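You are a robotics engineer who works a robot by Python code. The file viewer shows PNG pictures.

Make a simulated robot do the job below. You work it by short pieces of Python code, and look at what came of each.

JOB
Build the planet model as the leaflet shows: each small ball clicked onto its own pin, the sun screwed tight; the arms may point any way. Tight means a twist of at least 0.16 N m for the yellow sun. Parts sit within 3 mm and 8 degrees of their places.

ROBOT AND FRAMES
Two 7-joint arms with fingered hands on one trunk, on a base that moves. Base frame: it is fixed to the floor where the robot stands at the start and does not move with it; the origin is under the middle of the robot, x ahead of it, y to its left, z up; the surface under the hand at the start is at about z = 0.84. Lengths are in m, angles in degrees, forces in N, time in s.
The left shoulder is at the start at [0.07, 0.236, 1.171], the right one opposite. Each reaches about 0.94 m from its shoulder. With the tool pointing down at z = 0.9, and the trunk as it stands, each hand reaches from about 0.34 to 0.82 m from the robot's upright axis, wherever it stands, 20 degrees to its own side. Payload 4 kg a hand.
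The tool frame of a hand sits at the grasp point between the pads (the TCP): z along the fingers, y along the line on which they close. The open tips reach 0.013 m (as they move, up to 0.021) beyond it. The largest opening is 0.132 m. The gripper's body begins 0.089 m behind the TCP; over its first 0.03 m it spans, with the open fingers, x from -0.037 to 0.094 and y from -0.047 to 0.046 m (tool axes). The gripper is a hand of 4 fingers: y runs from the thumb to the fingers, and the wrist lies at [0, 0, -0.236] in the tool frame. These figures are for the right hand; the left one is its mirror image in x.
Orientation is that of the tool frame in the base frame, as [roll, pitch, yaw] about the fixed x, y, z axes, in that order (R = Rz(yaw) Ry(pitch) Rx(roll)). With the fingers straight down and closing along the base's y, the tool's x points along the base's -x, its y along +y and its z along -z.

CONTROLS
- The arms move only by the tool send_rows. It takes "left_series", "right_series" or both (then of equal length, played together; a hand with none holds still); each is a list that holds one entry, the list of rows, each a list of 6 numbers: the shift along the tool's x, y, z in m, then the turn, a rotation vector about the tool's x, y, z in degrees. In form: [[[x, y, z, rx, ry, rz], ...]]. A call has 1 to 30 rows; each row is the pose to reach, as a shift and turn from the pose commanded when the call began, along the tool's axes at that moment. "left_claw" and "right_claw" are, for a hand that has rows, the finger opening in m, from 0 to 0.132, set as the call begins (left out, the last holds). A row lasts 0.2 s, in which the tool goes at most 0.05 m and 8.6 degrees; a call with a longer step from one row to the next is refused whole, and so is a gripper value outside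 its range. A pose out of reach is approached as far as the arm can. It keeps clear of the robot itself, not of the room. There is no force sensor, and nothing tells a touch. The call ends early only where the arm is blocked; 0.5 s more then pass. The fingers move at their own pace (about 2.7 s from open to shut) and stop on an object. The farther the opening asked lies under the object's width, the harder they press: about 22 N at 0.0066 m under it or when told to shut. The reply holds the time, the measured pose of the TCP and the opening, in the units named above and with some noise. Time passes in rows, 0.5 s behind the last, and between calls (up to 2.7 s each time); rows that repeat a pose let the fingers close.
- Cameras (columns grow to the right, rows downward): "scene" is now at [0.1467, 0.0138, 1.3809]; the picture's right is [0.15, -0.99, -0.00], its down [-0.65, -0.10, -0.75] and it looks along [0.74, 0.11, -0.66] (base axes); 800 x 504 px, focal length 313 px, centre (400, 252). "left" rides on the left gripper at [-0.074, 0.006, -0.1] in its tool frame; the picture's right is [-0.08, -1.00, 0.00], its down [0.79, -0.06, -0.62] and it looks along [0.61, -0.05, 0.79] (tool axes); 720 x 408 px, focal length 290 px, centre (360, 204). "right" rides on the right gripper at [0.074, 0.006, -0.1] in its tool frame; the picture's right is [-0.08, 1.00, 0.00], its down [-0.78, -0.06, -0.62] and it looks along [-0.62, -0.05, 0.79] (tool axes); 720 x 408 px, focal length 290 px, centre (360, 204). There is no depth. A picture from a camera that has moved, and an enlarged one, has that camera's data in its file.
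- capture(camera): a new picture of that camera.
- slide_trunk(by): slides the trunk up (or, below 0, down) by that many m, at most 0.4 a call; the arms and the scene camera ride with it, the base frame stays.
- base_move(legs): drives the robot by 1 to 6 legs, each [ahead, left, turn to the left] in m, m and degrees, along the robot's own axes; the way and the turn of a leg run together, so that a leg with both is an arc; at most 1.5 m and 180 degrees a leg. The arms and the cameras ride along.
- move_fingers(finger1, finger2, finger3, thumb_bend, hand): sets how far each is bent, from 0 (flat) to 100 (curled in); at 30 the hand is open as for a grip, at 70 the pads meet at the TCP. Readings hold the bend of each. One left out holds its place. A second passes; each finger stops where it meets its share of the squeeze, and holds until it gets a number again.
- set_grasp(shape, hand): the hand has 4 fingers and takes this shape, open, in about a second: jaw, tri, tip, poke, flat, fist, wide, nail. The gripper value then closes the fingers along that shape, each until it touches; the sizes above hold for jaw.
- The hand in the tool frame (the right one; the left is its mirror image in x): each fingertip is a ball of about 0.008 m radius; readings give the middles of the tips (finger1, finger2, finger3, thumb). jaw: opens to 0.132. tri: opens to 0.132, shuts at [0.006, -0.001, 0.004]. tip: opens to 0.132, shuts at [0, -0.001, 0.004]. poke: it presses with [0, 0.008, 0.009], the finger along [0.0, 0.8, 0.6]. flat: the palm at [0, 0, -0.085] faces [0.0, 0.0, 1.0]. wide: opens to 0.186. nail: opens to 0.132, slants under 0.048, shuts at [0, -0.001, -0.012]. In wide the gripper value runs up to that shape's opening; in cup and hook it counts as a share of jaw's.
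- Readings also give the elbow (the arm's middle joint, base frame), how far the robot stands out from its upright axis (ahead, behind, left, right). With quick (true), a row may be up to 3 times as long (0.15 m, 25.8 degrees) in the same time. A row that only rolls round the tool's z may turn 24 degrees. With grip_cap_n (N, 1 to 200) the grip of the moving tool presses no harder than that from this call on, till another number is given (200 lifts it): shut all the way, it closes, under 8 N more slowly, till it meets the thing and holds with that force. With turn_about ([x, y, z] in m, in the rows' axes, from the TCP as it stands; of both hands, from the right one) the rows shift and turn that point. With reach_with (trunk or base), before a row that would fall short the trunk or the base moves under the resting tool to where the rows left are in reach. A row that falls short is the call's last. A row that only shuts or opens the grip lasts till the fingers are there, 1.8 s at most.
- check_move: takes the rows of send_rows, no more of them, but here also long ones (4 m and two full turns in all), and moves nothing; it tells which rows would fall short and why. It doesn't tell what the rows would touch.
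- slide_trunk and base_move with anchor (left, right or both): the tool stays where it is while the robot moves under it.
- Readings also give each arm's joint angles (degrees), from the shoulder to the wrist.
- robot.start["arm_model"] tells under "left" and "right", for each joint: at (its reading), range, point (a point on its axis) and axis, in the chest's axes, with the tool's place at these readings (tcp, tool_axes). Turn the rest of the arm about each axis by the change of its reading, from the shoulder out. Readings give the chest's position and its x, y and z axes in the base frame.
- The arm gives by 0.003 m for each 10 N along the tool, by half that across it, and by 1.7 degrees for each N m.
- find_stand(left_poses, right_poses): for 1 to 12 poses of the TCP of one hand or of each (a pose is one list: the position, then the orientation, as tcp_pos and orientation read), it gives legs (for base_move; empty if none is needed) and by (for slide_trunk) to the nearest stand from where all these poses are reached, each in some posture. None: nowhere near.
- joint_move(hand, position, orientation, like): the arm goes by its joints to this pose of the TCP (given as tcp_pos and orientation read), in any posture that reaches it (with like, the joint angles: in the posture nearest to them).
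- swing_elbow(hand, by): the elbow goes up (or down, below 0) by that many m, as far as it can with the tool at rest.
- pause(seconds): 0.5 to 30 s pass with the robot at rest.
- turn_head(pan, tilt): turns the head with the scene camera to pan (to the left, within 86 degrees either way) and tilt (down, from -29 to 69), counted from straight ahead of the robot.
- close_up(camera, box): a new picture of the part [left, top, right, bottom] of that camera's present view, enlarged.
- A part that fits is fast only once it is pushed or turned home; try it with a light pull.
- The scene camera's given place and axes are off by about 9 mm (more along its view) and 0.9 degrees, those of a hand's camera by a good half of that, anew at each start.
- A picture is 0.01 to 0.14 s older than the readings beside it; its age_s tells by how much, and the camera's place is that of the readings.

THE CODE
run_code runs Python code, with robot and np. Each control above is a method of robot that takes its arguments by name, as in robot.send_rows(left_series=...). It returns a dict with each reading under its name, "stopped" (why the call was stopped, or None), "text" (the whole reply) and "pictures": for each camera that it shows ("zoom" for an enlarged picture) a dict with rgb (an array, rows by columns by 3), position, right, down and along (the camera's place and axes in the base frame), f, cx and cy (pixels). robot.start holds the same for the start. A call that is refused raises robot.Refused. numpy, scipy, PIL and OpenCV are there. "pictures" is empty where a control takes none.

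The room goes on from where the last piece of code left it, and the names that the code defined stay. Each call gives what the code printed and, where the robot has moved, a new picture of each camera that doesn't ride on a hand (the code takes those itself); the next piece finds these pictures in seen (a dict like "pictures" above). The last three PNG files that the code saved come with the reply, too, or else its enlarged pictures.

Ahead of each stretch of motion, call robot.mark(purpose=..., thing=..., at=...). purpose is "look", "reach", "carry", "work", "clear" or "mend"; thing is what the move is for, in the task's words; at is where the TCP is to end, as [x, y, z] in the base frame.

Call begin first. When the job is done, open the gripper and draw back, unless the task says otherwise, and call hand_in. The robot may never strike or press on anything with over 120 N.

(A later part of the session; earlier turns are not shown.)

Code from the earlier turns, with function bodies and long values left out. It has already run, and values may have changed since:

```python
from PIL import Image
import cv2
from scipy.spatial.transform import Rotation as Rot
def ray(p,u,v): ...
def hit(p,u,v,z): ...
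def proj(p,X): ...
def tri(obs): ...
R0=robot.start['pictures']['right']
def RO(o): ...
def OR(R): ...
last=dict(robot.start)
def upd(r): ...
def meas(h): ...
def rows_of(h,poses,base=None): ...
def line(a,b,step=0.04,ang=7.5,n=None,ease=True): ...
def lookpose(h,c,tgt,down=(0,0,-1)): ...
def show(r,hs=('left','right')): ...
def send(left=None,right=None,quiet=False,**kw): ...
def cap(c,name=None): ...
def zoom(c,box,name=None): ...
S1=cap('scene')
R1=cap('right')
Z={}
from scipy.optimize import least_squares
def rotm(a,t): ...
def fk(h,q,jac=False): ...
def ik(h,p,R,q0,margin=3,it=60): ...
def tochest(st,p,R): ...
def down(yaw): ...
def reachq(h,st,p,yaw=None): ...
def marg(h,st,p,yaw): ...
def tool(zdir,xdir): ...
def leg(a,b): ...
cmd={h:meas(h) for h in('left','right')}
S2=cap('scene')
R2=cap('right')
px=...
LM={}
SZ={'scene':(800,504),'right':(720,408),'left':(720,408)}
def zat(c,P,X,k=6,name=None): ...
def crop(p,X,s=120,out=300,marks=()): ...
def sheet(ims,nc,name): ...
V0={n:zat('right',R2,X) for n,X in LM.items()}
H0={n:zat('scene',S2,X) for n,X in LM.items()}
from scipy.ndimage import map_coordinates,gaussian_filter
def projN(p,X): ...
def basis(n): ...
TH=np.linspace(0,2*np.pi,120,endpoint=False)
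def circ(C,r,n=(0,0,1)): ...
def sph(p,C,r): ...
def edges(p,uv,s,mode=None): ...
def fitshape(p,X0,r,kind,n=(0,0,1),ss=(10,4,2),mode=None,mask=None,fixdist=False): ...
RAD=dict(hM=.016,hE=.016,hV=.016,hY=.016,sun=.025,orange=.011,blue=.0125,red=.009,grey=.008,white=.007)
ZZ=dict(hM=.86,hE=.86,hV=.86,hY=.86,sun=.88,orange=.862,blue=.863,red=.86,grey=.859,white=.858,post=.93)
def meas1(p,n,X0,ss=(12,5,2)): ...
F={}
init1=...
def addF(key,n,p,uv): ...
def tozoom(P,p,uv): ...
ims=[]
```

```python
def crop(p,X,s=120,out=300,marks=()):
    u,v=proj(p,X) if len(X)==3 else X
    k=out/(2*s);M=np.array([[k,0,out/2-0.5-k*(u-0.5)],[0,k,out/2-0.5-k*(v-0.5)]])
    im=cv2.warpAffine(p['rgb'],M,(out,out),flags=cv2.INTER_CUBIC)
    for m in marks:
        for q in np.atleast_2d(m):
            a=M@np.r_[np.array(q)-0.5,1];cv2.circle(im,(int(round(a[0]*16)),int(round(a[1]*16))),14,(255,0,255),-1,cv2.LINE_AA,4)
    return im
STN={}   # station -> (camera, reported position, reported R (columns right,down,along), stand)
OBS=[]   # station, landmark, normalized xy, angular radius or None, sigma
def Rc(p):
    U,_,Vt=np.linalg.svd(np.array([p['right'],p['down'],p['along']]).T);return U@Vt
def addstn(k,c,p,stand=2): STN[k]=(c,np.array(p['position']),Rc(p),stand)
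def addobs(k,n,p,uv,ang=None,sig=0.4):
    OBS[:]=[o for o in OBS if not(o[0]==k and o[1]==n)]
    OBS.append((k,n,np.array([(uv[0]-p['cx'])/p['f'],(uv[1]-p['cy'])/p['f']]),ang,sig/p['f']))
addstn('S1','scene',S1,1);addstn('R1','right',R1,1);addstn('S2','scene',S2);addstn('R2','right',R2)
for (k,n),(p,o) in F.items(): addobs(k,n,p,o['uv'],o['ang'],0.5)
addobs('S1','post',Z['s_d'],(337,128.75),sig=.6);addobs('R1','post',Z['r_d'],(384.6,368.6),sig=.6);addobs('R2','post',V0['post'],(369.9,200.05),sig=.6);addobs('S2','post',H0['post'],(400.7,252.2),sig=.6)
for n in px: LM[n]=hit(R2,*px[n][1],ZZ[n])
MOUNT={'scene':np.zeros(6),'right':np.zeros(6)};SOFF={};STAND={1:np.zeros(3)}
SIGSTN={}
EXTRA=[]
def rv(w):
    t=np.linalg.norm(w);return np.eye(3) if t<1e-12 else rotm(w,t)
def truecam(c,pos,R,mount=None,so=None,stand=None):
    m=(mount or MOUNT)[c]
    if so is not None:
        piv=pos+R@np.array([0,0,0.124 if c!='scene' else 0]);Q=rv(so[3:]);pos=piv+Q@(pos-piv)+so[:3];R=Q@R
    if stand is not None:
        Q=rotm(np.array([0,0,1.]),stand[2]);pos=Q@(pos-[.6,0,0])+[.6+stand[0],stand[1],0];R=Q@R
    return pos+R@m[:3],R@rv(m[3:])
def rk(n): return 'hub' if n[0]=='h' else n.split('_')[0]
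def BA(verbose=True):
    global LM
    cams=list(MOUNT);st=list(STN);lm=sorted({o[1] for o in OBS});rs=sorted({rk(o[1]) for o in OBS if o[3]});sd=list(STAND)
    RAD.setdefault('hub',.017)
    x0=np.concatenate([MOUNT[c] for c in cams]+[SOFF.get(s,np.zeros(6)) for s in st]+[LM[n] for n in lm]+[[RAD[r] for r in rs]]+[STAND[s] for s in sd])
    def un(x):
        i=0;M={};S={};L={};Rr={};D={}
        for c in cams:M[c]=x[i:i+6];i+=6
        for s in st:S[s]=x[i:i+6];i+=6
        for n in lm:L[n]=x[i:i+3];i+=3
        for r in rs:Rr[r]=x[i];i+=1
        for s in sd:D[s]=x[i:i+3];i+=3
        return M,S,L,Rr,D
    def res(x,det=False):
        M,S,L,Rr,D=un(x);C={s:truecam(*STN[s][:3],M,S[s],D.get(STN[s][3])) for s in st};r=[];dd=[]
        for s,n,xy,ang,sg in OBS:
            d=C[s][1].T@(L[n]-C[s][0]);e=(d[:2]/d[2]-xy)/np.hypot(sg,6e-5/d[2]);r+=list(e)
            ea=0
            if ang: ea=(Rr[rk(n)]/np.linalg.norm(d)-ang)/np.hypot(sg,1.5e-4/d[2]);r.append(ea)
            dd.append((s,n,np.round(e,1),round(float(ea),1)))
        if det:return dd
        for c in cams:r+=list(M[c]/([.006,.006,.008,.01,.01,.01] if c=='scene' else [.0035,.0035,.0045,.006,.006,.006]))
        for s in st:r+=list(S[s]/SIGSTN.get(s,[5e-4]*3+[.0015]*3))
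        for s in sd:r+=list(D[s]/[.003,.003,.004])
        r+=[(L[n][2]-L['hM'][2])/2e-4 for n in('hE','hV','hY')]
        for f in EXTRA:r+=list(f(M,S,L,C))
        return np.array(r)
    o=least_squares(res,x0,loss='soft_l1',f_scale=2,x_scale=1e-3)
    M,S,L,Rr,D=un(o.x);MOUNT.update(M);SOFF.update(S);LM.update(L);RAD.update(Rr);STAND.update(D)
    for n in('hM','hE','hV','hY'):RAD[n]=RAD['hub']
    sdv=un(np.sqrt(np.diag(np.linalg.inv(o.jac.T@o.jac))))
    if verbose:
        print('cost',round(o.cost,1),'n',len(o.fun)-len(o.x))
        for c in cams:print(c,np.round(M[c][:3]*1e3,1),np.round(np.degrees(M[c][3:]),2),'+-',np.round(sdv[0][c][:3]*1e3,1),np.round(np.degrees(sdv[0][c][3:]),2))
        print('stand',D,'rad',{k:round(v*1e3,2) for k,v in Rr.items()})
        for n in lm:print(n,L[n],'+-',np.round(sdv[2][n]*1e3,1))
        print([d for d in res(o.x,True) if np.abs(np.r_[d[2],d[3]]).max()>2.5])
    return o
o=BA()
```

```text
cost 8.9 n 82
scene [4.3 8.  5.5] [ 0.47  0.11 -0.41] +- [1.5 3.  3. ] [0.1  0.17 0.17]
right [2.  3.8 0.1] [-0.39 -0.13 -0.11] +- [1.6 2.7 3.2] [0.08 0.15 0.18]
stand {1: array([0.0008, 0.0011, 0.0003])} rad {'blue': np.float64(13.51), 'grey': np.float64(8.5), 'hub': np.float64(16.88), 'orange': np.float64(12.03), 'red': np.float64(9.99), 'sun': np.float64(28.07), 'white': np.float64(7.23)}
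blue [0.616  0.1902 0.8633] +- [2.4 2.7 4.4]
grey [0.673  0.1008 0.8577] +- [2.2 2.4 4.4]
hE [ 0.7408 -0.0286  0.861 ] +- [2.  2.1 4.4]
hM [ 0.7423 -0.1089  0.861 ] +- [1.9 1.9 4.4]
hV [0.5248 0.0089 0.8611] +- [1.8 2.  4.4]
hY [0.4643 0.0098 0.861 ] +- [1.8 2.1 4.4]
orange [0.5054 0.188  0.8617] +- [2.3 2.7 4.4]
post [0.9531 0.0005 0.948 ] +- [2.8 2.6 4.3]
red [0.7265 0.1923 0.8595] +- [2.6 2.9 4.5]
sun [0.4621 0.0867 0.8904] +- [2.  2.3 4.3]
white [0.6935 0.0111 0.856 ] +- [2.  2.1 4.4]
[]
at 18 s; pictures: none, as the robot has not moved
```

```python
def fix(p,c,k=None):
    pos,R=truecam(c,np.array(p['position']),Rc(p),None,SOFF.get(k),STAND.get(STN[k][3]) if k in STN else None)
    q=dict(p);q.update(position=pos,right=R[:,0],down=R[:,1],along=R[:,2]);return q
R2c=fix(R2,'right','R2');S2c=fix(S2,'scene','S2');R1c=fix(R1,'right','R1');S1c=fix(S1,'scene','S1')
rc=fix(Z['r_c'],'right','R1');sc=fix(Z['s_c'],'scene','S1');ra=fix(Z['r_a'],'right','R1');sa=fix(Z['s_a'],'scene','S1')
PIN={}
PIN['M']=tri([(rc,191,731-408),(sc,578,191)]);PIN['moon']=tri([(rc,422,786-408),(sc,406,143)]);PIN['E']=tri([(rc,548,765-408),(sc,322,145)]);PIN['V']=tri([(rc,699,521-408),(sc,229,273)]);PIN['Y']=tri([(ra,437,90),(sa,418,403)])
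for k,(X,e) in PIN.items():
    hn={'moon':'hE'}.get(k,'h'+k);d=X-LM[hn];print(k,X,e,'r',np.hypot(*d[:2]),'az',np.degrees(np.arctan2(d[1],d[0])),'h',d[2])
ims=[]
for k,(X,e) in PIN.items():
    V0['p'+k]=zat('right',R2c,X);H0['p'+k]=zat('scene',S2c,X)
    p=fix(V0['p'+k],'right','R2');ims.append(crop(p,X,30,240,[proj(p,X)]))
for k,(X,e) in PIN.items():
    p=fix(H0['p'+k],'scene','S2');ims.append(crop(p,X,30,240,[proj(p,X)]))
sheet(ims,5,'z1.png')
B=np.r_[LM['post'][:2],0.855]
H0['base']=zat('scene',S2c,B+[0,0,0.03],5);V0['base']=zat('right',R2c,B+[0,0,0.02],4)
p=fix(H0['base'],'scene','S2');q=fix(V0['base'],'right','R2')
def ov(p,curves,name=None):
    im=p['rgb'].copy()
    for c in curves:
        for a in np.atleast_2d(projN(p,c)):cv2.circle(im,(int((a[0]-.5)*16),int((a[1]-.5)*16)),10,(255,0,255),-1,cv2.LINE_AA,4)
    if name:Image.fromarray(im).save(name)
    return im
for z in (0.85,0.855,0.86):
    o=fitshape(p,np.r_[LM['post'][:2],z],0.02,'c');print(o['C'],o['n'])
ov(p,[circ(np.r_[B[:2],0.84],0.07),circ(np.r_[B[:2],0.858],0.02)],'z2.png');ov(q,[circ(np.r_[B[:2],0.84],0.07),circ(np.r_[B[:2],0.858],0.02)],'z3.png')
```

```text
M [ 0.6124 -0.111   0.9524] [array([3.7, 7.1]), array([1.6, 4.7])] r 0.1299787233723543 az -179.1042330731427 h 0.0913516850977999
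moon [ 0.6443 -0.058   0.9372] [array([2.9, 6.8]), array([1. , 4.5])] r 0.10090607582837052 az -163.01120641268605 h 0.07619026873185797
E [ 0.6444 -0.0297  0.9322] [array([2.6, 6.1]), array([0.8, 4. ])] r 0.09632571149339411 az -179.33221261727763 h 0.07116900168071771
V [ 0.5941 -0.0018  0.9151] [array([3.1, 5.8]), array([1.1, 3.9])] r 0.0701278779899041 az -8.747815275168033 h 0.054025088725604076
Y [ 0.427  -0.0157  0.896 ] [array([0.8, 1. ]), array([0.4, 0.6])] r 0.04517968827353009 az -145.67336679387483 h 0.034904303666066894
[ 0.9506 -0.0024  0.863 ] 105
[ 0.9506 -0.0023  0.863 ] 105
[ 0.9506 -0.0023  0.863 ] 105
at 18 s; pictures: z1.png, z2.png, z3.png
```

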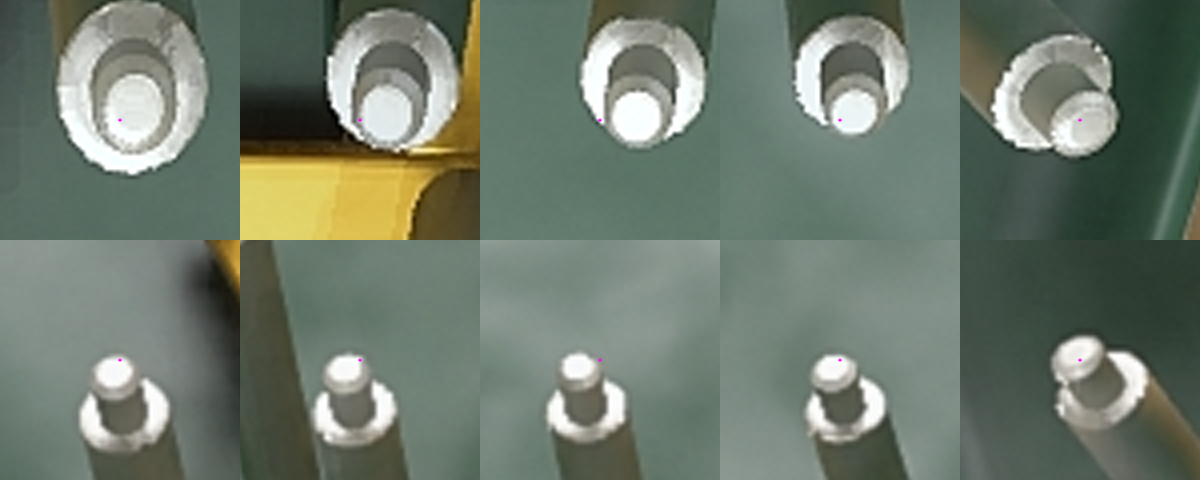

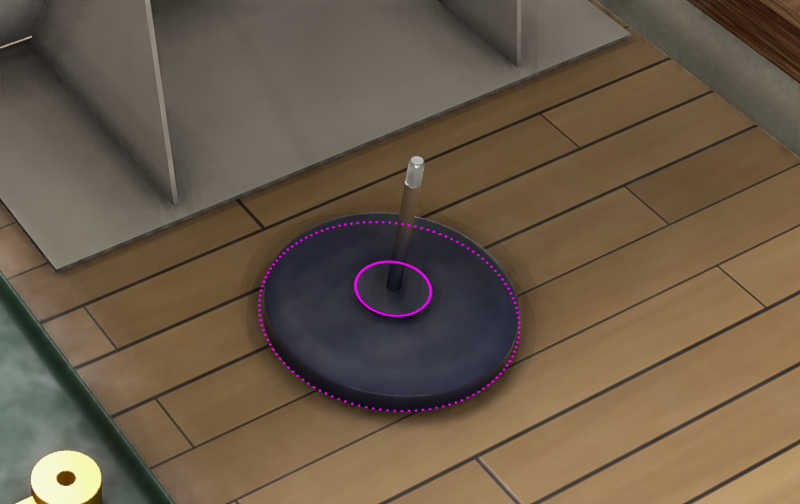

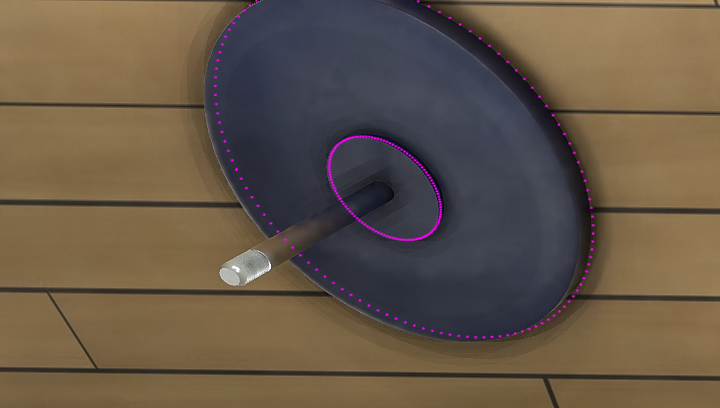

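```python
def tilted(yaw,tilt): return down(yaw)*Rot.from_euler('y',tilt,degrees=True)   # tilt>0: fingers lean toward the camera side (+x)
def margR(st,p,R,h='right',q7=True):
    pp,RR=tochest(st,p,R.as_matrix());best=-1;bq=None
    for mg in (1,4,8,12,16,24):
        ok=False
        for q0 in ([bq] if bq is not None else [[110,50,-120,90,-60,20,0],[100,40,-70,70,-50,50,0],[110,50,-120,90,-60,20,100],[110,50,-120,90,-60,20,-100]]):
            q,e=ik(h,pp,RR,q0,margin=mg)
            if e<1e-3: ok=True;bq=q;best=mg;break
        if not ok:break
    return best,bq
P0=LM['post']
for tz in (0.1,0.14):
  st=(0.508,-0.5614,96.05,tz)
  for r_ in (0.13,0.096):
    for tl in (0,12):
        print(tz,r_,tl,{a:margR(st,P0*[1,1,0]+[r_*np.cos(np.radians(a)),r_*np.sin(np.radians(a)),1.01],tilted(50,tl))[0] for a in range(150,391,30)})
  print('post',[margR(st,[P0[0],P0[1],z],down(30))[0] for z in (0.87,0.98,1.03)])
  print('far',{n:[margR(st,LM[n]+[0,0,0.005],tilted(95,tl))[0] for tl in (0,6,12,18)] for n in('orange','blue','red','sun')})
```

```text
0.1 0.13 0 {150: 12, 180: 12, 210: 8, 240: 1, 270: -1, 300: -1, 330: -1, 360: 4, 390: 4}
0.1 0.13 12 {150: 12, 180: 12, 210: 8, 240: 1, 270: -1, 300: -1, 330: -1, 360: 4, 390: 12}
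0.1 0.096 0 {150: 8, 180: 8, 210: 8, 240: 1, 270: -1, 300: -1, 330: 1, 360: 4, 390: 4}
0.1 0.096 12 {150: 12, 180: 8, 210: 8, 240: 1, 270: -1, 300: -1, 330: -1, 360: 4, 390: 8}
post [16, 8, 4]
far {'orange': [-1, 12, 12, 16], 'blue': [16, 16, 24, 24], 'red': [24, 16, 24, 24], 'sun': [16, 16, 24, 24]}
0.14 0.13 0 {150: 12, 180: 12, 210: 8, 240: 4, 270: -1, 300: -1, 330: 1, 360: 8, 390: 8}
0.14 0.13 12 {150: 16, 180: 12, 210: 8, 240: 4, 270: -1, 300: -1, 330: 1, 360: 8, 390: 12}
0.14 0.096 0 {150: 12, 180: 12, 210: 8, 240: 4, 270: 1, 300: 1, 330: 4, 360: 8, 390: 8}
0.14 0.096 12 {150: 12, 180: 12, 210: 8, 240: 4, 270: 1, 300: -1, 330: 4, 360: 8, 390: 12}
post [16, 12, 8]
far {'orange': [-1, 12, 8, 16], 'blue': [16, 8, 24, 24], 'red': [-1, 16, 24, 24], 'sun': [12, 16, 24, 24]}
at 18 s; pictures: none, as the robot has not moved
```

```python
def grab(k,names,cam='right',extra=None,name='z1.png',kz=6):
    """zoomed pictures of landmarks from where the camera stands; adds them to the calibration"""
    P=cap(cam);addstn(k,cam,P);Pc=fix(P,cam);ims=[];VIEW[k]={'full':P};W,H=SZ[cam]
    for n in names:
        X=LM[n];u,v=proj(Pc,X);d=X-Pc['position']
        if not(5<u<W-5 and 5<v<H-5 and d@Pc['along']>0): print(n,'out of view');continue
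        r=RAD.get(rk(n),0.003);rp=r/(d@Pc['along'])*P['f']*np.hypot(1,np.hypot(u-P['cx'],v-P['cy'])/P['f'])
        p=zat(cam,Pc,X,min(kz,H/(2.7*rp)));VIEW[k][n]=p;pc=fix(p,cam);s=max(6,min(30,0.003*p['f']/np.linalg.norm(d)))
        try:
            if n.startswith('post'): o=fitshape(pc,X,RAD['post'],'c',ss=(s,4,2))
            elif n[0]=='h': o=fitshape(pc,X,RAD['hub'],'c',ss=(s,5,2),mode=(-.7,-.7,0))
            else: o=fitshape(pc,X,RAD[rk(n)],'s',ss=(s,5,2))
        except Exception as e: o=None
        if o is None or o['n']<55:
            print(n,'not fitted',o and o['n']);ims.append(crop(pc,X,rp*p['f']/P['f']*1.5+15,200));continue
        addobs(k,n,p,o['uv'],None if n.startswith('post') else o['ang'],0.5)
        ims.append(crop(p,o['uv'],rp*p['f']/P['f']*1.3+8,200,[o['pts'],o['uv']]))
    if ims and name:sheet(ims,6,name)
    return P
VIEW={};RAD['post']=0.0028
robot.mark(purpose='reach',thing='long arm',at=[0.742,-0.109,0.858])
r=upd(robot.set_grasp(shape='tip',hand='right'))
yawM=25
P=(LM['hM']+[0,0,0.10],down(yawM))
path=line(cmd['right'],P,ang=8)
print(robot.check_move(right_series=[rows_of('right',path)])['text'])
r=send(right=path,right_claw=0.062)
print(r['right_fingertips'],r['right_bend'])
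P=grab('R3',list(px));Image.fromarray(P['rgb']).save('r.png')
```

```text
every row is in reach
right fingertips at the last pose, as now bent (base frame): [[0.807, -0.192, 0.973], [0.774, -0.176, 0.957], [0.765, -0.211, 0.973], [0.711, -0.04, 0.958]]
t 23.3 stopped None
right [ 0.7423 -0.1088  0.9616] [179.7, 0.2, 25.0] w 0.063 q [123.0, 54.0, -131.0, 126.7, -68.3, 7.4, -41.6] err mm [-0.   0.1  0.6] deg [-0.4  0.1  0. ]
[[0.023, 0.1033, -0.012], [0.0004, 0.0389, 0.0052], [-0.0228, 0.0965, -0.0066], [0.0005, -0.0412, 0.0035]] [1.0, 51.0, 7.0, 51.0]
hV not fitted None
hY not fitted None
orange out of view
blue out of view
red out of view
post out of view
at 23 s; pictures: scene, z1.png, r.png
```

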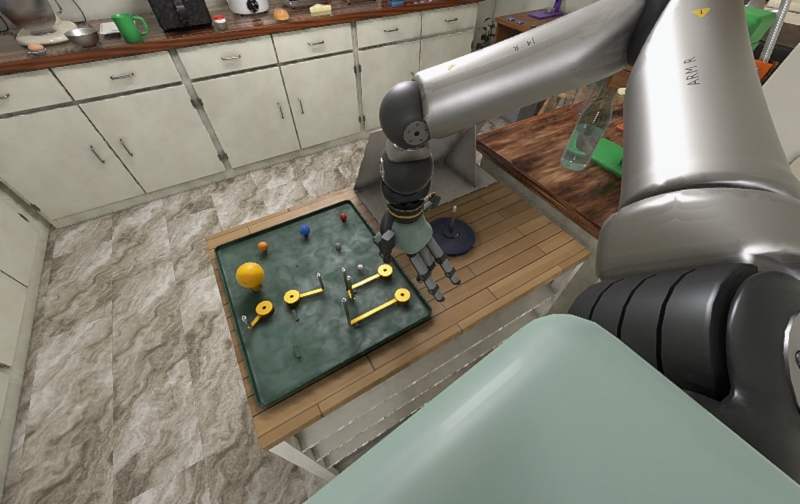

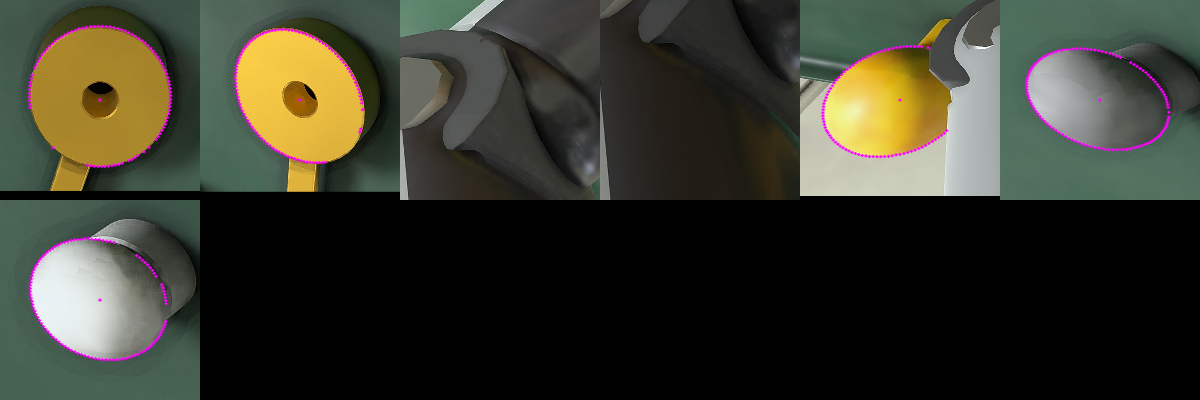

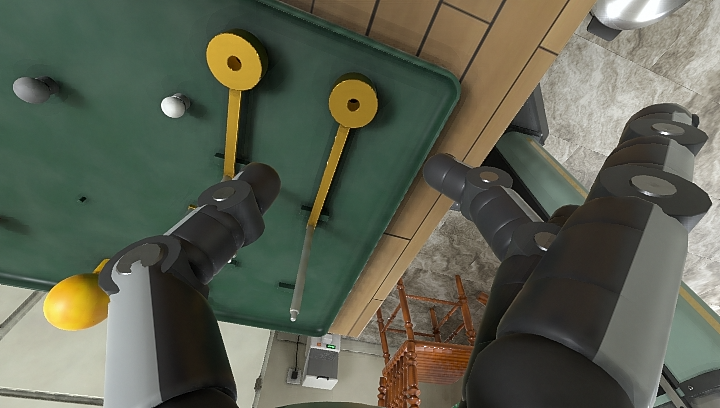

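```python
def toolpose(k):
    c,pos,R,_=STN[k]; Rt=R@CAMR.T; return pos-Rt@CAMP,Rt
# nominal mount from several readings
CAMP=np.array([0.074,0.006,-0.1]);acc=[]
for P_,(p_,o_) in[(R0,(robot.start['right_tcp_pos'],robot.start['right_orientation'])),(R2,([0.6216,-0.0894,1.2198],[180,0,-83.9])),(VIEW['R3']['full'],(last['right_tcp_pos'],last['right_orientation']))]:
    Rt=RO(o_).as_matrix();acc.append((Rt.T@(P_['position']-p_),Rt.T@Rc(P_)));print(acc[-1][0],acc[-1][1][:,2])
o=BA()
Pc=fix(VIEW['R3']['full'],'right','R3');tp,tR=meas('right');ims=[]
S3=cap('scene');addstn('S3','scene',S3);S3c=fix(S3,'scene')
TIP={}
for j in (1,3):
    X=tp+tR.apply(last['right_fingertips'][j]);p=zat('right',Pc,X,4);TIP['r',j]=p;pc=fix(p,'right','R3')
    ims.append(crop(pc,X,150,400,[projN(pc,sph(pc,X,0.008))]))
for j in (0,1,2,3):
    X=tp+tR.apply(last['right_fingertips'][j]);p=zat('scene',S3c,X,6);TIP['s',j]=p;pc=fix(p,'scene')
    ims.append(crop(pc,X,60,400,[projN(pc,sph(pc,X,0.008))]))
sheet(ims,3,'z1.png')
```

```text
[ 0.0734  0.0075 -0.0993] [-0.6145 -0.0496  0.7874]
[ 0.0714  0.005  -0.1004] [-0.614  -0.0469  0.7879]
[ 0.0734  0.0069 -0.1002] [-0.6155 -0.0481  0.7867]
cost 11.7 n 97
scene [3.8 7.4 6.6] [ 0.45  0.07 -0.47] +- [1.2 2.8 2.9] [0.09 0.14 0.14]
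right [3.2 4.  0.1] [-0.38 -0.09 -0.18] +- [0.6 2.3 3. ] [0.07 0.12 0.14]
stand {1: array([ 0.0006, -0.0004,  0.0004])} rad {'blue': np.float64(13.45), 'grey': np.float64(8.46), 'hub': np.float64(16.8), 'orange': np.float64(11.97), 'red': np.float64(9.94), 'sun': np.float64(27.93), 'white': np.float64(7.2)}
blue [0.6145 0.1886 0.8654] +- [1. 1. 4.]
grey [0.6714 0.0997 0.8598] +- [0.8 0.7 4. ]
hE [ 0.739  -0.0289  0.8633] +- [0.6 0.5 4. ]
hM [ 0.7407 -0.109   0.8632] +- [0.5 0.5 4. ]
hV [0.5241 0.008  0.8633] +- [0.7 0.8 4. ]
hY [0.4638 0.0089 0.8632] +- [0.8 1.  4. ]
orange [0.5045 0.1863 0.8639] +- [1.1 1.1 4. ]
post [0.9503 0.0002 0.9498] +- [1.  0.9 3.9]
red [0.7245 0.1909 0.8616] +- [1.1 0.9 4. ]
sun [0.4615 0.0854 0.8924] +- [0.9 1.  3.9]
white [0.692  0.0104 0.8582] +- [0.6 0.6 4. ]
[]
at 23 s; pictures: z1.png
```

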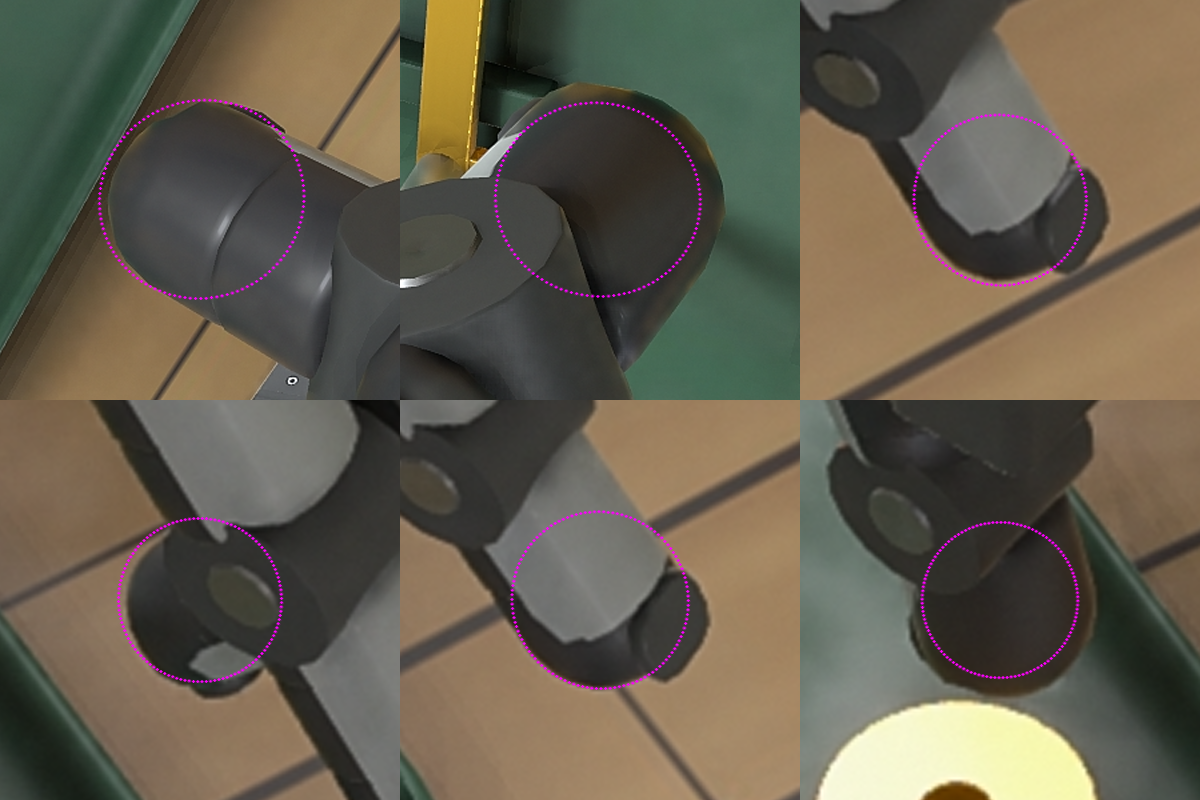

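```python
CAMP=np.mean([a[0] for a in acc],0);CAMR=Rot.from_matrix([a[1] for a in acc]).mean().as_matrix()
LOG=[]
def fused(P=None,usecmd=True):
    ps=[meas('right')]
    if P is not None:
        Rt=Rc(P)@CAMR.T;ps.append((P['position']-Rt@CAMP,Rot.from_matrix(Rt)))
    LOG.append((ps[:],cmd['right']))
    if usecmd:ps.append(cmd['right'])
    return np.mean([p for p,R in ps],0),Rot.concatenate([R for p,R in ps]).mean()
def setpose(p,tp,tR):
    R=tR.as_matrix()@CAMR;q=dict(p);q.update(position=tp+tR.apply(CAMP),right=R[:,0],down=R[:,1],along=R[:,2]);return q
def intool(p):
    pos,R=truecam('right',CAMP,CAMR);q=dict(p);q.update(position=pos,right=R[:,0],down=R[:,1],along=R[:,2]);return q
def fix(p,c,k=None):
    pos,R=(STN[k][1],STN[k][2]) if k in STN else (np.array(p['position']),Rc(p))
    pos,R=truecam(c,pos,R,None,SOFF.get(k),STAND.get(STN[k][3]) if k in STN else None)
    q=dict(p);q.update(position=pos,right=R[:,0],down=R[:,1],along=R[:,2]);return q
T3=fused(VIEW['R3']['full']);addstn('R3','right',setpose(VIEW['R3']['full'],*T3));SIGSTN['R3']=[3.5e-4]*3+[.0012]*3
TIPOBS=[];ims=[]
def tipobs(p,X,r,dirs):
    pc=intool(p);c=proj(pc,X);d=np.array(dirs,float)/np.linalg.norm(dirs)
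    mk=lambda E,uv:((uv-uv.mean(0))@d)/np.linalg.norm(uv-uv.mean(0),axis=1)>-0.05
    o=fitshape(pc,X,r,'s',ss=(16,6,3),mask=mk)
    ims.append(crop(pc,o['uv'],150,400,[o['pts'],o['curve'][::4]]));print(X,o['C'],o['n'],o['ang']*np.linalg.norm(X-pc['position']))
    return o
for j,X,r_,d in[(1,[0,0.0391,0.005],.0076,(-1,-0.6)),(3,[0,-0.0412,0.004],.0094,(0.7,-0.8))]:
    p=TIP['r',j];o=tipobs(p,np.array(X),r_,d);TIPOBS.append((np.array(X),np.array([(o['uv'][0]-p['cx'])/p['f'],(o['uv'][1]-p['cy'])/p['f']])))
def ex_tips(M,S,L,C):
    pos,R=truecam('right',CAMP,CAMR,M);r=[]
    for X,xy in TIPOBS:
        d=R.T@(X-pos);r+=list((d[:2]/d[2]-xy)*d[2]/4e-4)
    return r
EXTRA[:]=[ex_tips]
sheet(ims,2,'z1.png')
o=BA()
pc=fix(H0['hM'],'scene','S2');pd=fix(Z['s_a'],'scene','S1');pe=fix(VIEW['R3']['hM'],'right','R3')
sheet([crop(p,LM[n]-[0,0,.009],s,400,[projN(p,circ(LM[n]-[0,0,h],RAD['hub']))[::2] for h in(0,0.018)]) for p,n,s in[(pc,'hM',80),(pd,'hV',80),(pe,'hM',200)]],3,'z2.png')
```

```text
[0.     0.0391 0.005 ] [ 0.0036  0.0375 -0.0012] 52 0.00804807920975071
[ 0.     -0.0412  0.004 ] [-0.0009 -0.0417  0.0049] 33 0.009310090327208474
cost 11.6 n 101
scene [3.8 7.9 6.6] [ 0.48  0.04 -0.47] +- [1.1 1.  1.3] [0.09 0.13 0.13]
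right [3.1 3.6 0.2] [-0.41 -0.06 -0.17] +- [0.4 0.3 0.7] [0.06 0.11 0.13]
stand {1: array([ 0.0003, -0.0004,  0.0003])} rad {'blue': np.float64(13.45), 'grey': np.float64(8.47), 'hub': np.float64(16.81), 'orange': np.float64(11.98), 'red': np.float64(9.94), 'sun': np.float64(27.94), 'white': np.float64(7.2)}
blue [0.6142 0.1889 0.8652] +- [0.9 0.8 0.9]
grey [0.6711 0.1    0.8596] +- [0.7 0.6 0.9]
hE [ 0.7388 -0.0287  0.8629] +- [0.5 0.4 0.9]
hM [ 0.7405 -0.1087  0.8628] +- [0.4 0.4 0.8]
hV [0.5237 0.0083 0.8628] +- [0.7 0.7 0.9]
hY [0.4635 0.0091 0.8628] +- [0.8 0.9 0.9]
orange [0.5041 0.1866 0.8636] +- [1.  1.  0.9]
post [0.9501 0.0004 0.9496] +- [0.8 0.8 0.9]
red [0.7242 0.1912 0.8614] +- [0.9 0.8 1. ]
sun [0.4612 0.0857 0.8921] +- [0.9 0.9 0.8]
white [0.6917 0.0107 0.8578] +- [0.5 0.5 0.9]
[]
at 23 s; pictures: z1.png, z2.png
```

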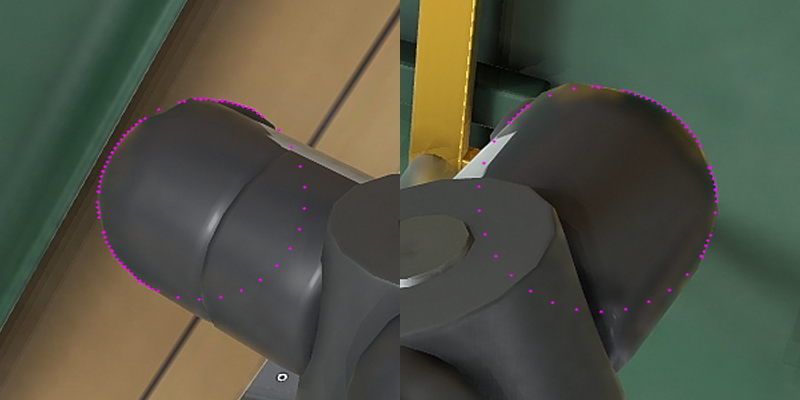

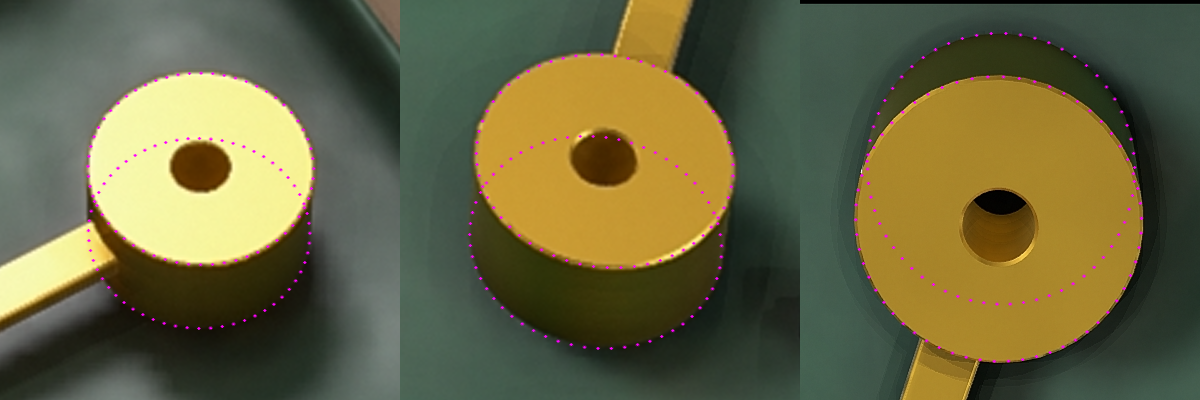

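```python
RAD['hub']=0.0168
def grab(k,names,cam='right',name='z1.png',kz=6):
    P=cap(cam)
    if cam=='right': addstn(k,cam,setpose(P,*fused(P)));SIGSTN[k]=[3.5e-4]*3+[.0012]*3
    else: addstn(k,cam,P)
    SOFF.pop(k,None);Pc=fix(P,cam,k);ims=[];VIEW[k]={'full':P};W,H=SZ[cam]
    for n in names:
        X=LM[n];u,v=proj(Pc,X);d=X-Pc['position']
        if not(5<u<W-5 and 5<v<H-5 and d@Pc['along']>0): continue
        r=RAD.get(rk(n),0.003);rp=r/(d@Pc['along'])*P['f']*np.hypot(1,np.hypot(u-P['cx'],v-P['cy'])/P['f'])
        p=zat(cam,Pc,X,min(kz,H/(2.7*rp)));VIEW[k][n]=p;pc=fix(p,cam,k);s=max(6,min(30,0.002*p['f']/np.linalg.norm(d)))
        try:
            if n.startswith('post'): o=fitshape(pc,X,RAD['post'],'c',ss=(s,4,2))
            elif n[0]=='h': o=fitshape(pc,X,RAD['hub'],'c',ss=(s,5,2),mode=(-.7,-.7,0))
            else: o=fitshape(pc,X,RAD[rk(n)],'s',ss=(s,5,2))
        except Exception as e: o=None
        if o is None or o['n']<50:
            print(n,'not fitted',o and o['n']);ims.append(crop(pc,X,rp*p['f']/P['f']*1.5+15,200));continue
        addobs(k,n,p,o['uv'],None if n.startswith('post') else o['ang'],0.5)
        ims.append(crop(p,o['uv'],rp*p['f']/P['f']*1.3+8,200,[o['pts'],o['uv']]))
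    if ims and name:sheet(ims,6,name)
    return P
def hubintool(X0=None,name=None,n=(0,0,1)):
    P=cap('right');Pt=intool(P);X0=np.array([0,0,-0.002]) if X0 is None else X0
    p=intool(zat('right',Pt,X0,3.6));o=fitshape(p,X0,RAD['hub'],'c',n=n,ss=(25,8,3,2),mode=(-.7,-.7,0))
    h=fitshape(p,o['C'],0.0045,'c',n=n,ss=(8,4,2))
    if name:
        im=p['rgb'].copy()
        for a in np.vstack([o['pts'],h['pts']]):cv2.circle(im,(int(a[0]),int(a[1])),1,(255,0,255),-1)
        Image.fromarray(im).save(name)
    print('hub top in tool (mm)',np.round(o['C']*1e3,2),o['n'],'hole px off',np.round(h['uv']-o['uv'],1),h['n']);return o['C'],p,o
G=(np.r_[LM['hM'][:2],0.8605],down(yawM))
r=send(right=line(cmd['right'],G,step=0.025),right_claw=0.048)
C,p,o=hubintool(name='z2.png')
P=grab('R4',['hM','hE','white']);Image.fromarray(P['rgb']).save('r.png')
```

```text
t 24.9 stopped None
right [ 0.7423 -0.1088  0.862 ] [179.7, 0.2, 25.0] w 0.0473 q [102.7, 54.5, -124.6, 120.4, -65.3, -5.4, -46.4] err mm [ 1.8 -0.1  1.5] deg [-0.4  0.1  0. ]
hub top in tool (mm) [-1.42 -0.06 -2.42] 111 hole px off [-0.1  0.1] 107
at 25 s; pictures: scene, z2.png, z1.png, r.png
```

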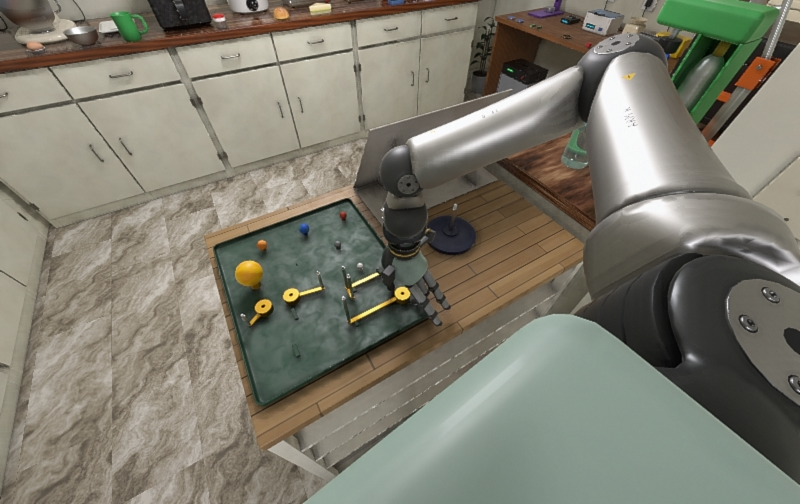

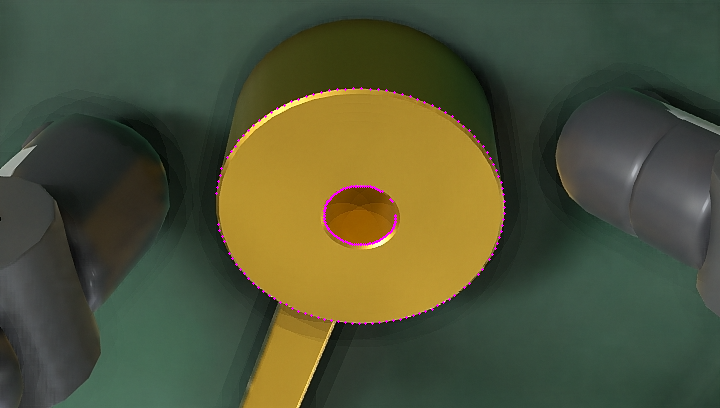

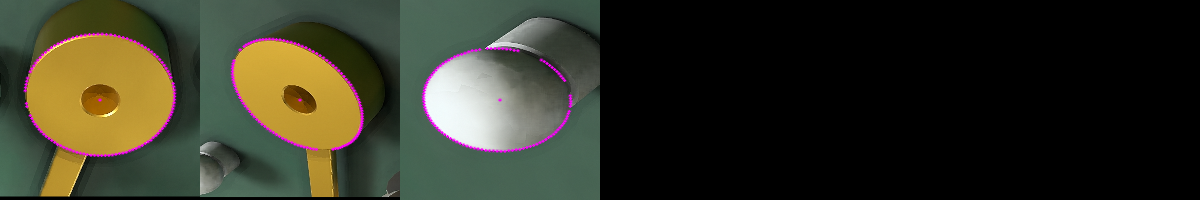

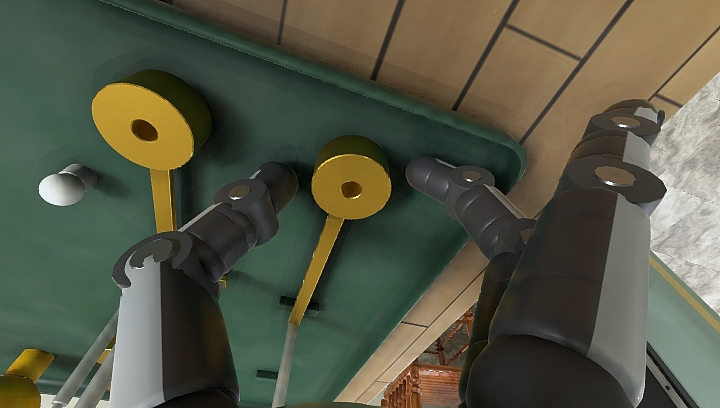

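```python
def stnpose(k):
    c,pos,R,_=STN[k];so=SOFF.get(k,np.zeros(6));piv=pos+R@np.array([0,0,0.124]);Q=rv(so[3:]);pos=piv+Q@(pos-piv)+so[:3];Rt=Q@R@CAMR.T
    return pos-Rt@CAMP,Rot.from_matrix(Rt)
def rebase(h,pose,g=0.6):
    p,R=cmd[h];cmd[h]=(p+g*(pose[0]-p),R*Rot.from_rotvec(g*(R.inv()*pose[1]).as_rotvec()))
for l in LOG: print([np.round((p-l[1][0])*1e3,1) for p,R in l[0]],[np.round((R*l[1][1].inv()).as_rotvec(degrees=True),2) for p,R in l[0]])
addstn('R4','right',setpose(VIEW['R4']['full'],*fused(VIEW['R4']['full'],False)));SIGSTN['R4']=[4e-4]*3+[.0014]*3
o=BA()
tp,tR=stnpose('R4');print(tp,OR(tR),'hub in tool',tR.inv().apply(LM['hM']-tp)*1e3)
```

```text
[array([-0. ,  0.1,  0.6]), array([ 0.7, -0. ,  0.9])] [array([-0.36,  0.05,  0.  ]), array([-0.38,  0.11,  0.  ])]
[array([ 1.8, -0.1,  1.5]), array([1.9, 1.2, 1.6])] [array([-0.36,  0.05,  0.  ]), array([-0.32,  0.16, -0.07])]
cost 13.5 n 110
scene [3.9 7.7 7.1] [ 0.48  0.05 -0.46] +- [1.1 1.  1.1] [0.09 0.13 0.13]
right [3.1 3.7 0.3] [-0.41 -0.06 -0.18] +- [0.4 0.3 0.7] [0.06 0.11 0.13]
stand {1: array([ 0.0007, -0.0004,  0.0003])} rad {'blue': np.float64(13.43), 'grey': np.float64(8.45), 'hub': np.float64(16.81), 'orange': np.float64(11.96), 'red': np.float64(9.93), 'sun': np.float64(27.9), 'white': np.float64(7.19)}
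blue [0.6144 0.1885 0.8657] +- [0.9 0.7 0.8]
grey [0.6712 0.0997 0.86  ] +- [0.7 0.5 0.8]
hE [ 0.7388 -0.0289  0.8633] +- [0.4 0.4 0.7]
hM [ 0.7405 -0.1088  0.8633] +- [0.4 0.3 0.7]
hV [0.524  0.0081 0.8633] +- [0.6 0.7 0.7]
hY [0.4638 0.0089 0.8633] +- [0.7 0.8 0.7]
orange [0.5045 0.1862 0.8641] +- [1.  0.9 0.8]
post [0.9498 0.0002 0.9499] +- [0.7 0.8 0.8]
red [0.7243 0.1907 0.8619] +- [0.9 0.7 0.9]
sun [0.4616 0.0854 0.8925] +- [0.8 0.9 0.7]
white [0.6918 0.0104 0.8583] +- [0.5 0.4 0.7]
[]
[ 0.7424 -0.1081  0.8618] [179.7287   0.229   25.0003] hub in tool [-2.0352 -0.1344 -1.5341]
at 25 s; pictures: none, as the robot has not moved
```

```python
rebase('right',stnpose('R4'),1.0)
G=(np.r_[LM['hM'][:2],0.861],down(yawM))
send(right=[G])
r=send(right=[G],right_claw=0.0)
print(r['right_fingertips'],r['right_bend'])
C0,p,o=hubintool()
def pintop(X0,cam='right',k=None,s=60):
    P=cap(cam);Pt=intool(P) if cam=='right' else fix(P,cam,k)
    p=zat(cam,Pt,X0,6);p=intool(p) if cam=='right' else fix(p,cam,k)
    return p,crop(p,X0,s,300,[proj(p,X0)])
pinM_w=LM['hM']+[0.13*np.cos(np.radians(181)),0.13*np.sin(np.radians(181)),0.089]
Xp=G[1].inv().apply(pinM_w-G[0]);pa,ia=pintop(Xp)
robot.mark(purpose='carry',thing='long arm',at=[0.95,0.0,0.876])
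send(right=line(G,(G[0]+[0,0,0.03],G[1]),n=3))
C1,p,o=hubintool(name='z2.png');pb,ib=pintop(Xp);sheet([ia,ib],2,'z1.png');cap('right','r.png');
```

```text
t 25.6 stopped None
right [ 0.74   -0.1102  0.8603] [-179.9, -0.2, 25.0] w 0.0473 q [102.5, 54.1, -124.6, 120.7, -65.3, -6.1, -45.7] err mm [-0.5 -1.4 -0.7] deg [ 0.2 -0.1  0. ]
t 26.9 stopped None
right [ 0.7402 -0.1101  0.8599] [-179.9, -0.2, 24.9] w 0.0291 q [102.4, 54.1, -124.6, 120.7, -65.2, -6.1, -45.7] err mm [-0.3 -1.3 -1.1] deg [ 0.2 -0.1 -0.1]
[[0.0226, 0.0967, -0.0067], [-0.0002, 0.0207, 0.0045], [-0.0224, 0.0986, -0.0085], [-0.0004, -0.023, 0.0025]] [6.0, 62.0, 6.0, 61.0]
hub top in tool (mm) [ 0.72  0.04 -3.81] 107 hole px off [ 0.1 -0.1] 109
t 28.0 stopped None
right [ 0.7381 -0.1092  0.8915] [-179.9, -0.2, 25.0] w 0.029 q [106.0, 55.2, -122.6, 123.0, -69.0, -3.0, -44.1] err mm [-2.4 -0.4  0.5] deg [ 0.2 -0.1  0. ]
hub top in tool (mm) [ 11.87   1.43 -14.89] 35 hole px off [2.5 6.4] 26
at 28 s; pictures: scene, z2.png, z1.png, r.png
```

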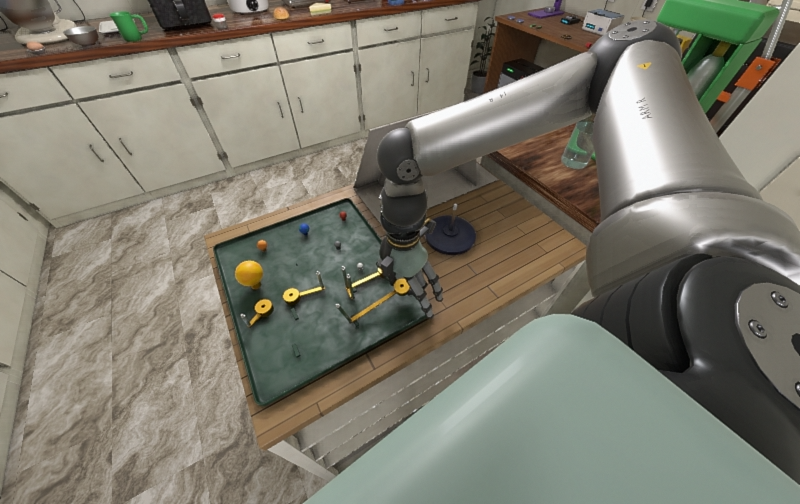

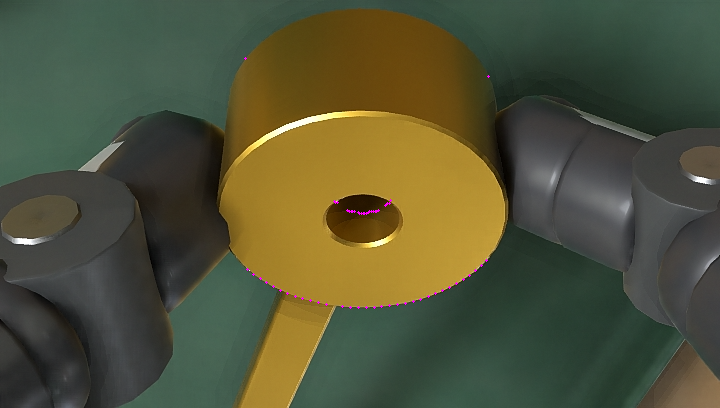

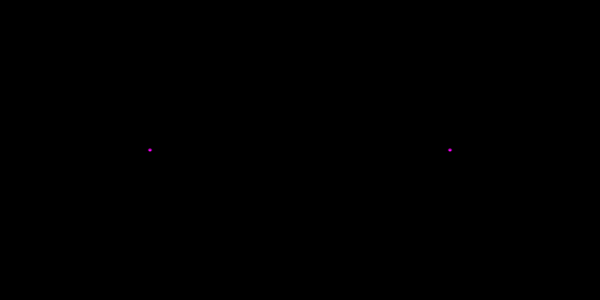

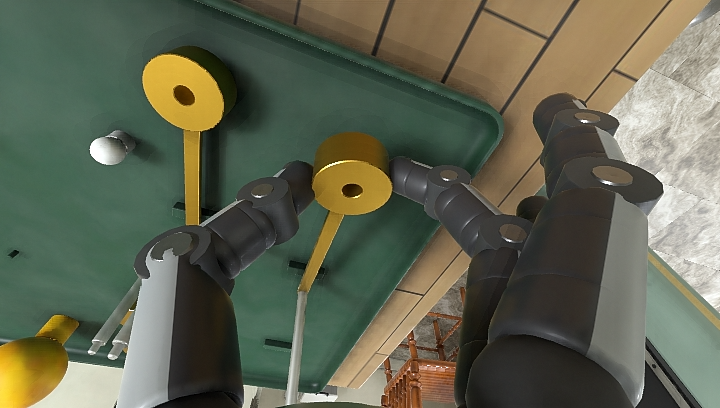

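```python
P=cap('right');addstn('R5','right',setpose(P,*fused(P,False)));SIGSTN['R5']=[4e-4]*3+[.0014]*3
P=grab('R5',['hE','white'],name=None)
S5=grab('S5',['hV','hY','sun','orange','blue','red','grey','white'],'scene',name=None)
o=BA(False);tp,tR=stnpose('R5');print(tp,OR(tR),cmd['right'][0],OR(cmd['right'][1]))
Sc=fix(S5,'scene','S5');a=zat('scene',Sc,np.array([0.675,-0.11,0.89]),6,'z1.png');A5=fix(a,'scene','S5')
b=zoom('right',[220,200,400,408],'z2.png');B5=fix(b,'right','R5')
# bar and rod sizes from the tray views
q=fix(VIEW['R3']['full'],'right','R3');q4=fix(VIEW['R4']['full'],'right','R4')
print('rim',tri([(q,460,88),(q4,525,160)]))
print(hit(q,400,76,0.845),hit(q,400,76,0.855))
```

```text
[ 0.7394 -0.1083  0.8913] [-179.928    -0.1353   24.9812] [ 0.7405 -0.1088  0.891 ] [180.   0.  25.]
rim (array([ 0.7752, -0.1757,  0.8538]), [array([ 0.2, -0.2]), array([-0.3,  0.2])])
[ 0.7656 -0.1348  0.845 ] [ 0.7676 -0.1326  0.855 ]
at 28 s; pictures: z1.png, z2.png
```

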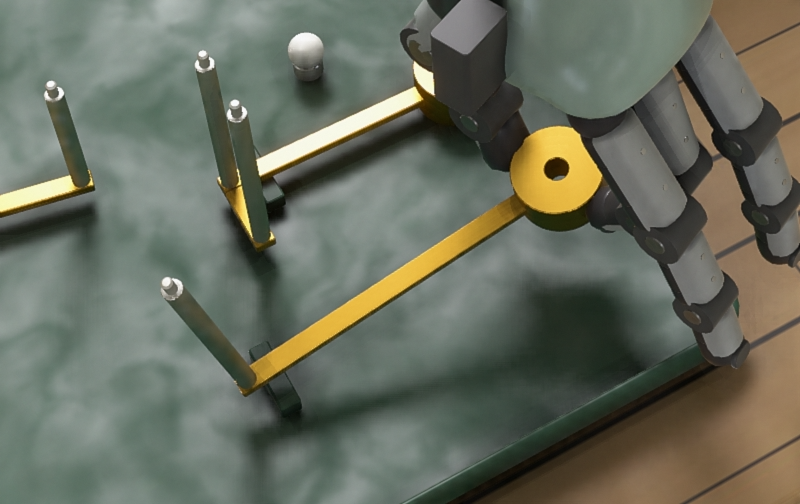

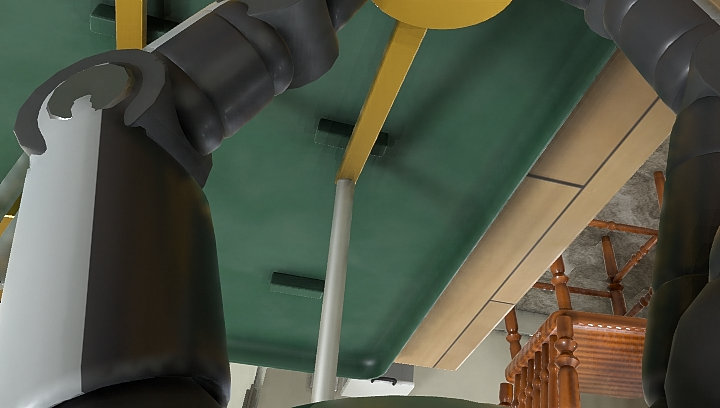

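```python
print(tri([(A5,247,381),(B5,345,181)]))
rebase('right',(tp,tR),0.7)
robot.mark(purpose='mend',thing='long arm',at=[0.7405,-0.1088,0.873])
send(right=line(cmd['right'],(np.array([0.7400,-0.1088,0.873]),down(25)),n=2))
r=upd(robot.move_fingers(finger1=74,finger2=70,finger3=74,thumb_bend=70,hand='right'))
show(r,('right',));print(r['right_fingertips'],r['right_bend'],r['right_shape'])
cap('right','r.png');zat('scene',Sc,np.array([0.69,-0.11,0.89]),6,'z1.png');zoom('right',[250,110,470,235],'z2.png');
```

```text
(array([ 0.6118, -0.1134,  0.8612]), [array([-1.1, -1. ]), array([ 1.2, -0.5])])
t 28.8 stopped None
right [ 0.7399 -0.1095  0.8717] [180.0, -0.2, 25.0] w 0.029 q [103.4, 54.7, -123.2, 121.9, -67.2, -5.1, -44.9] err mm [-0.1 -0.7 -1.3] deg [ 0.1 -0.2  0. ]
t 30.1 stopped None
right [ 0.74   -0.1123  0.8728] [179.5, -0.2, 25.1] w 0.0533 q [103.6, 54.6, -123.2, 121.8, -67.5, -4.5, -44.9] err mm [ 0.  -3.5 -0.2] deg [-0.4 -0.4  0.1]
[[0.0223, 0.045, 0.0114], [-0.0002, 0.026, 0.0104], [-0.0232, 0.0535, 0.011], [0.0008, -0.0189, 0.0091]] [46.0, 58.0, 42.0, 70.0] fingers
at 30 s; pictures: scene, r.png, z1.png, z2.png
```

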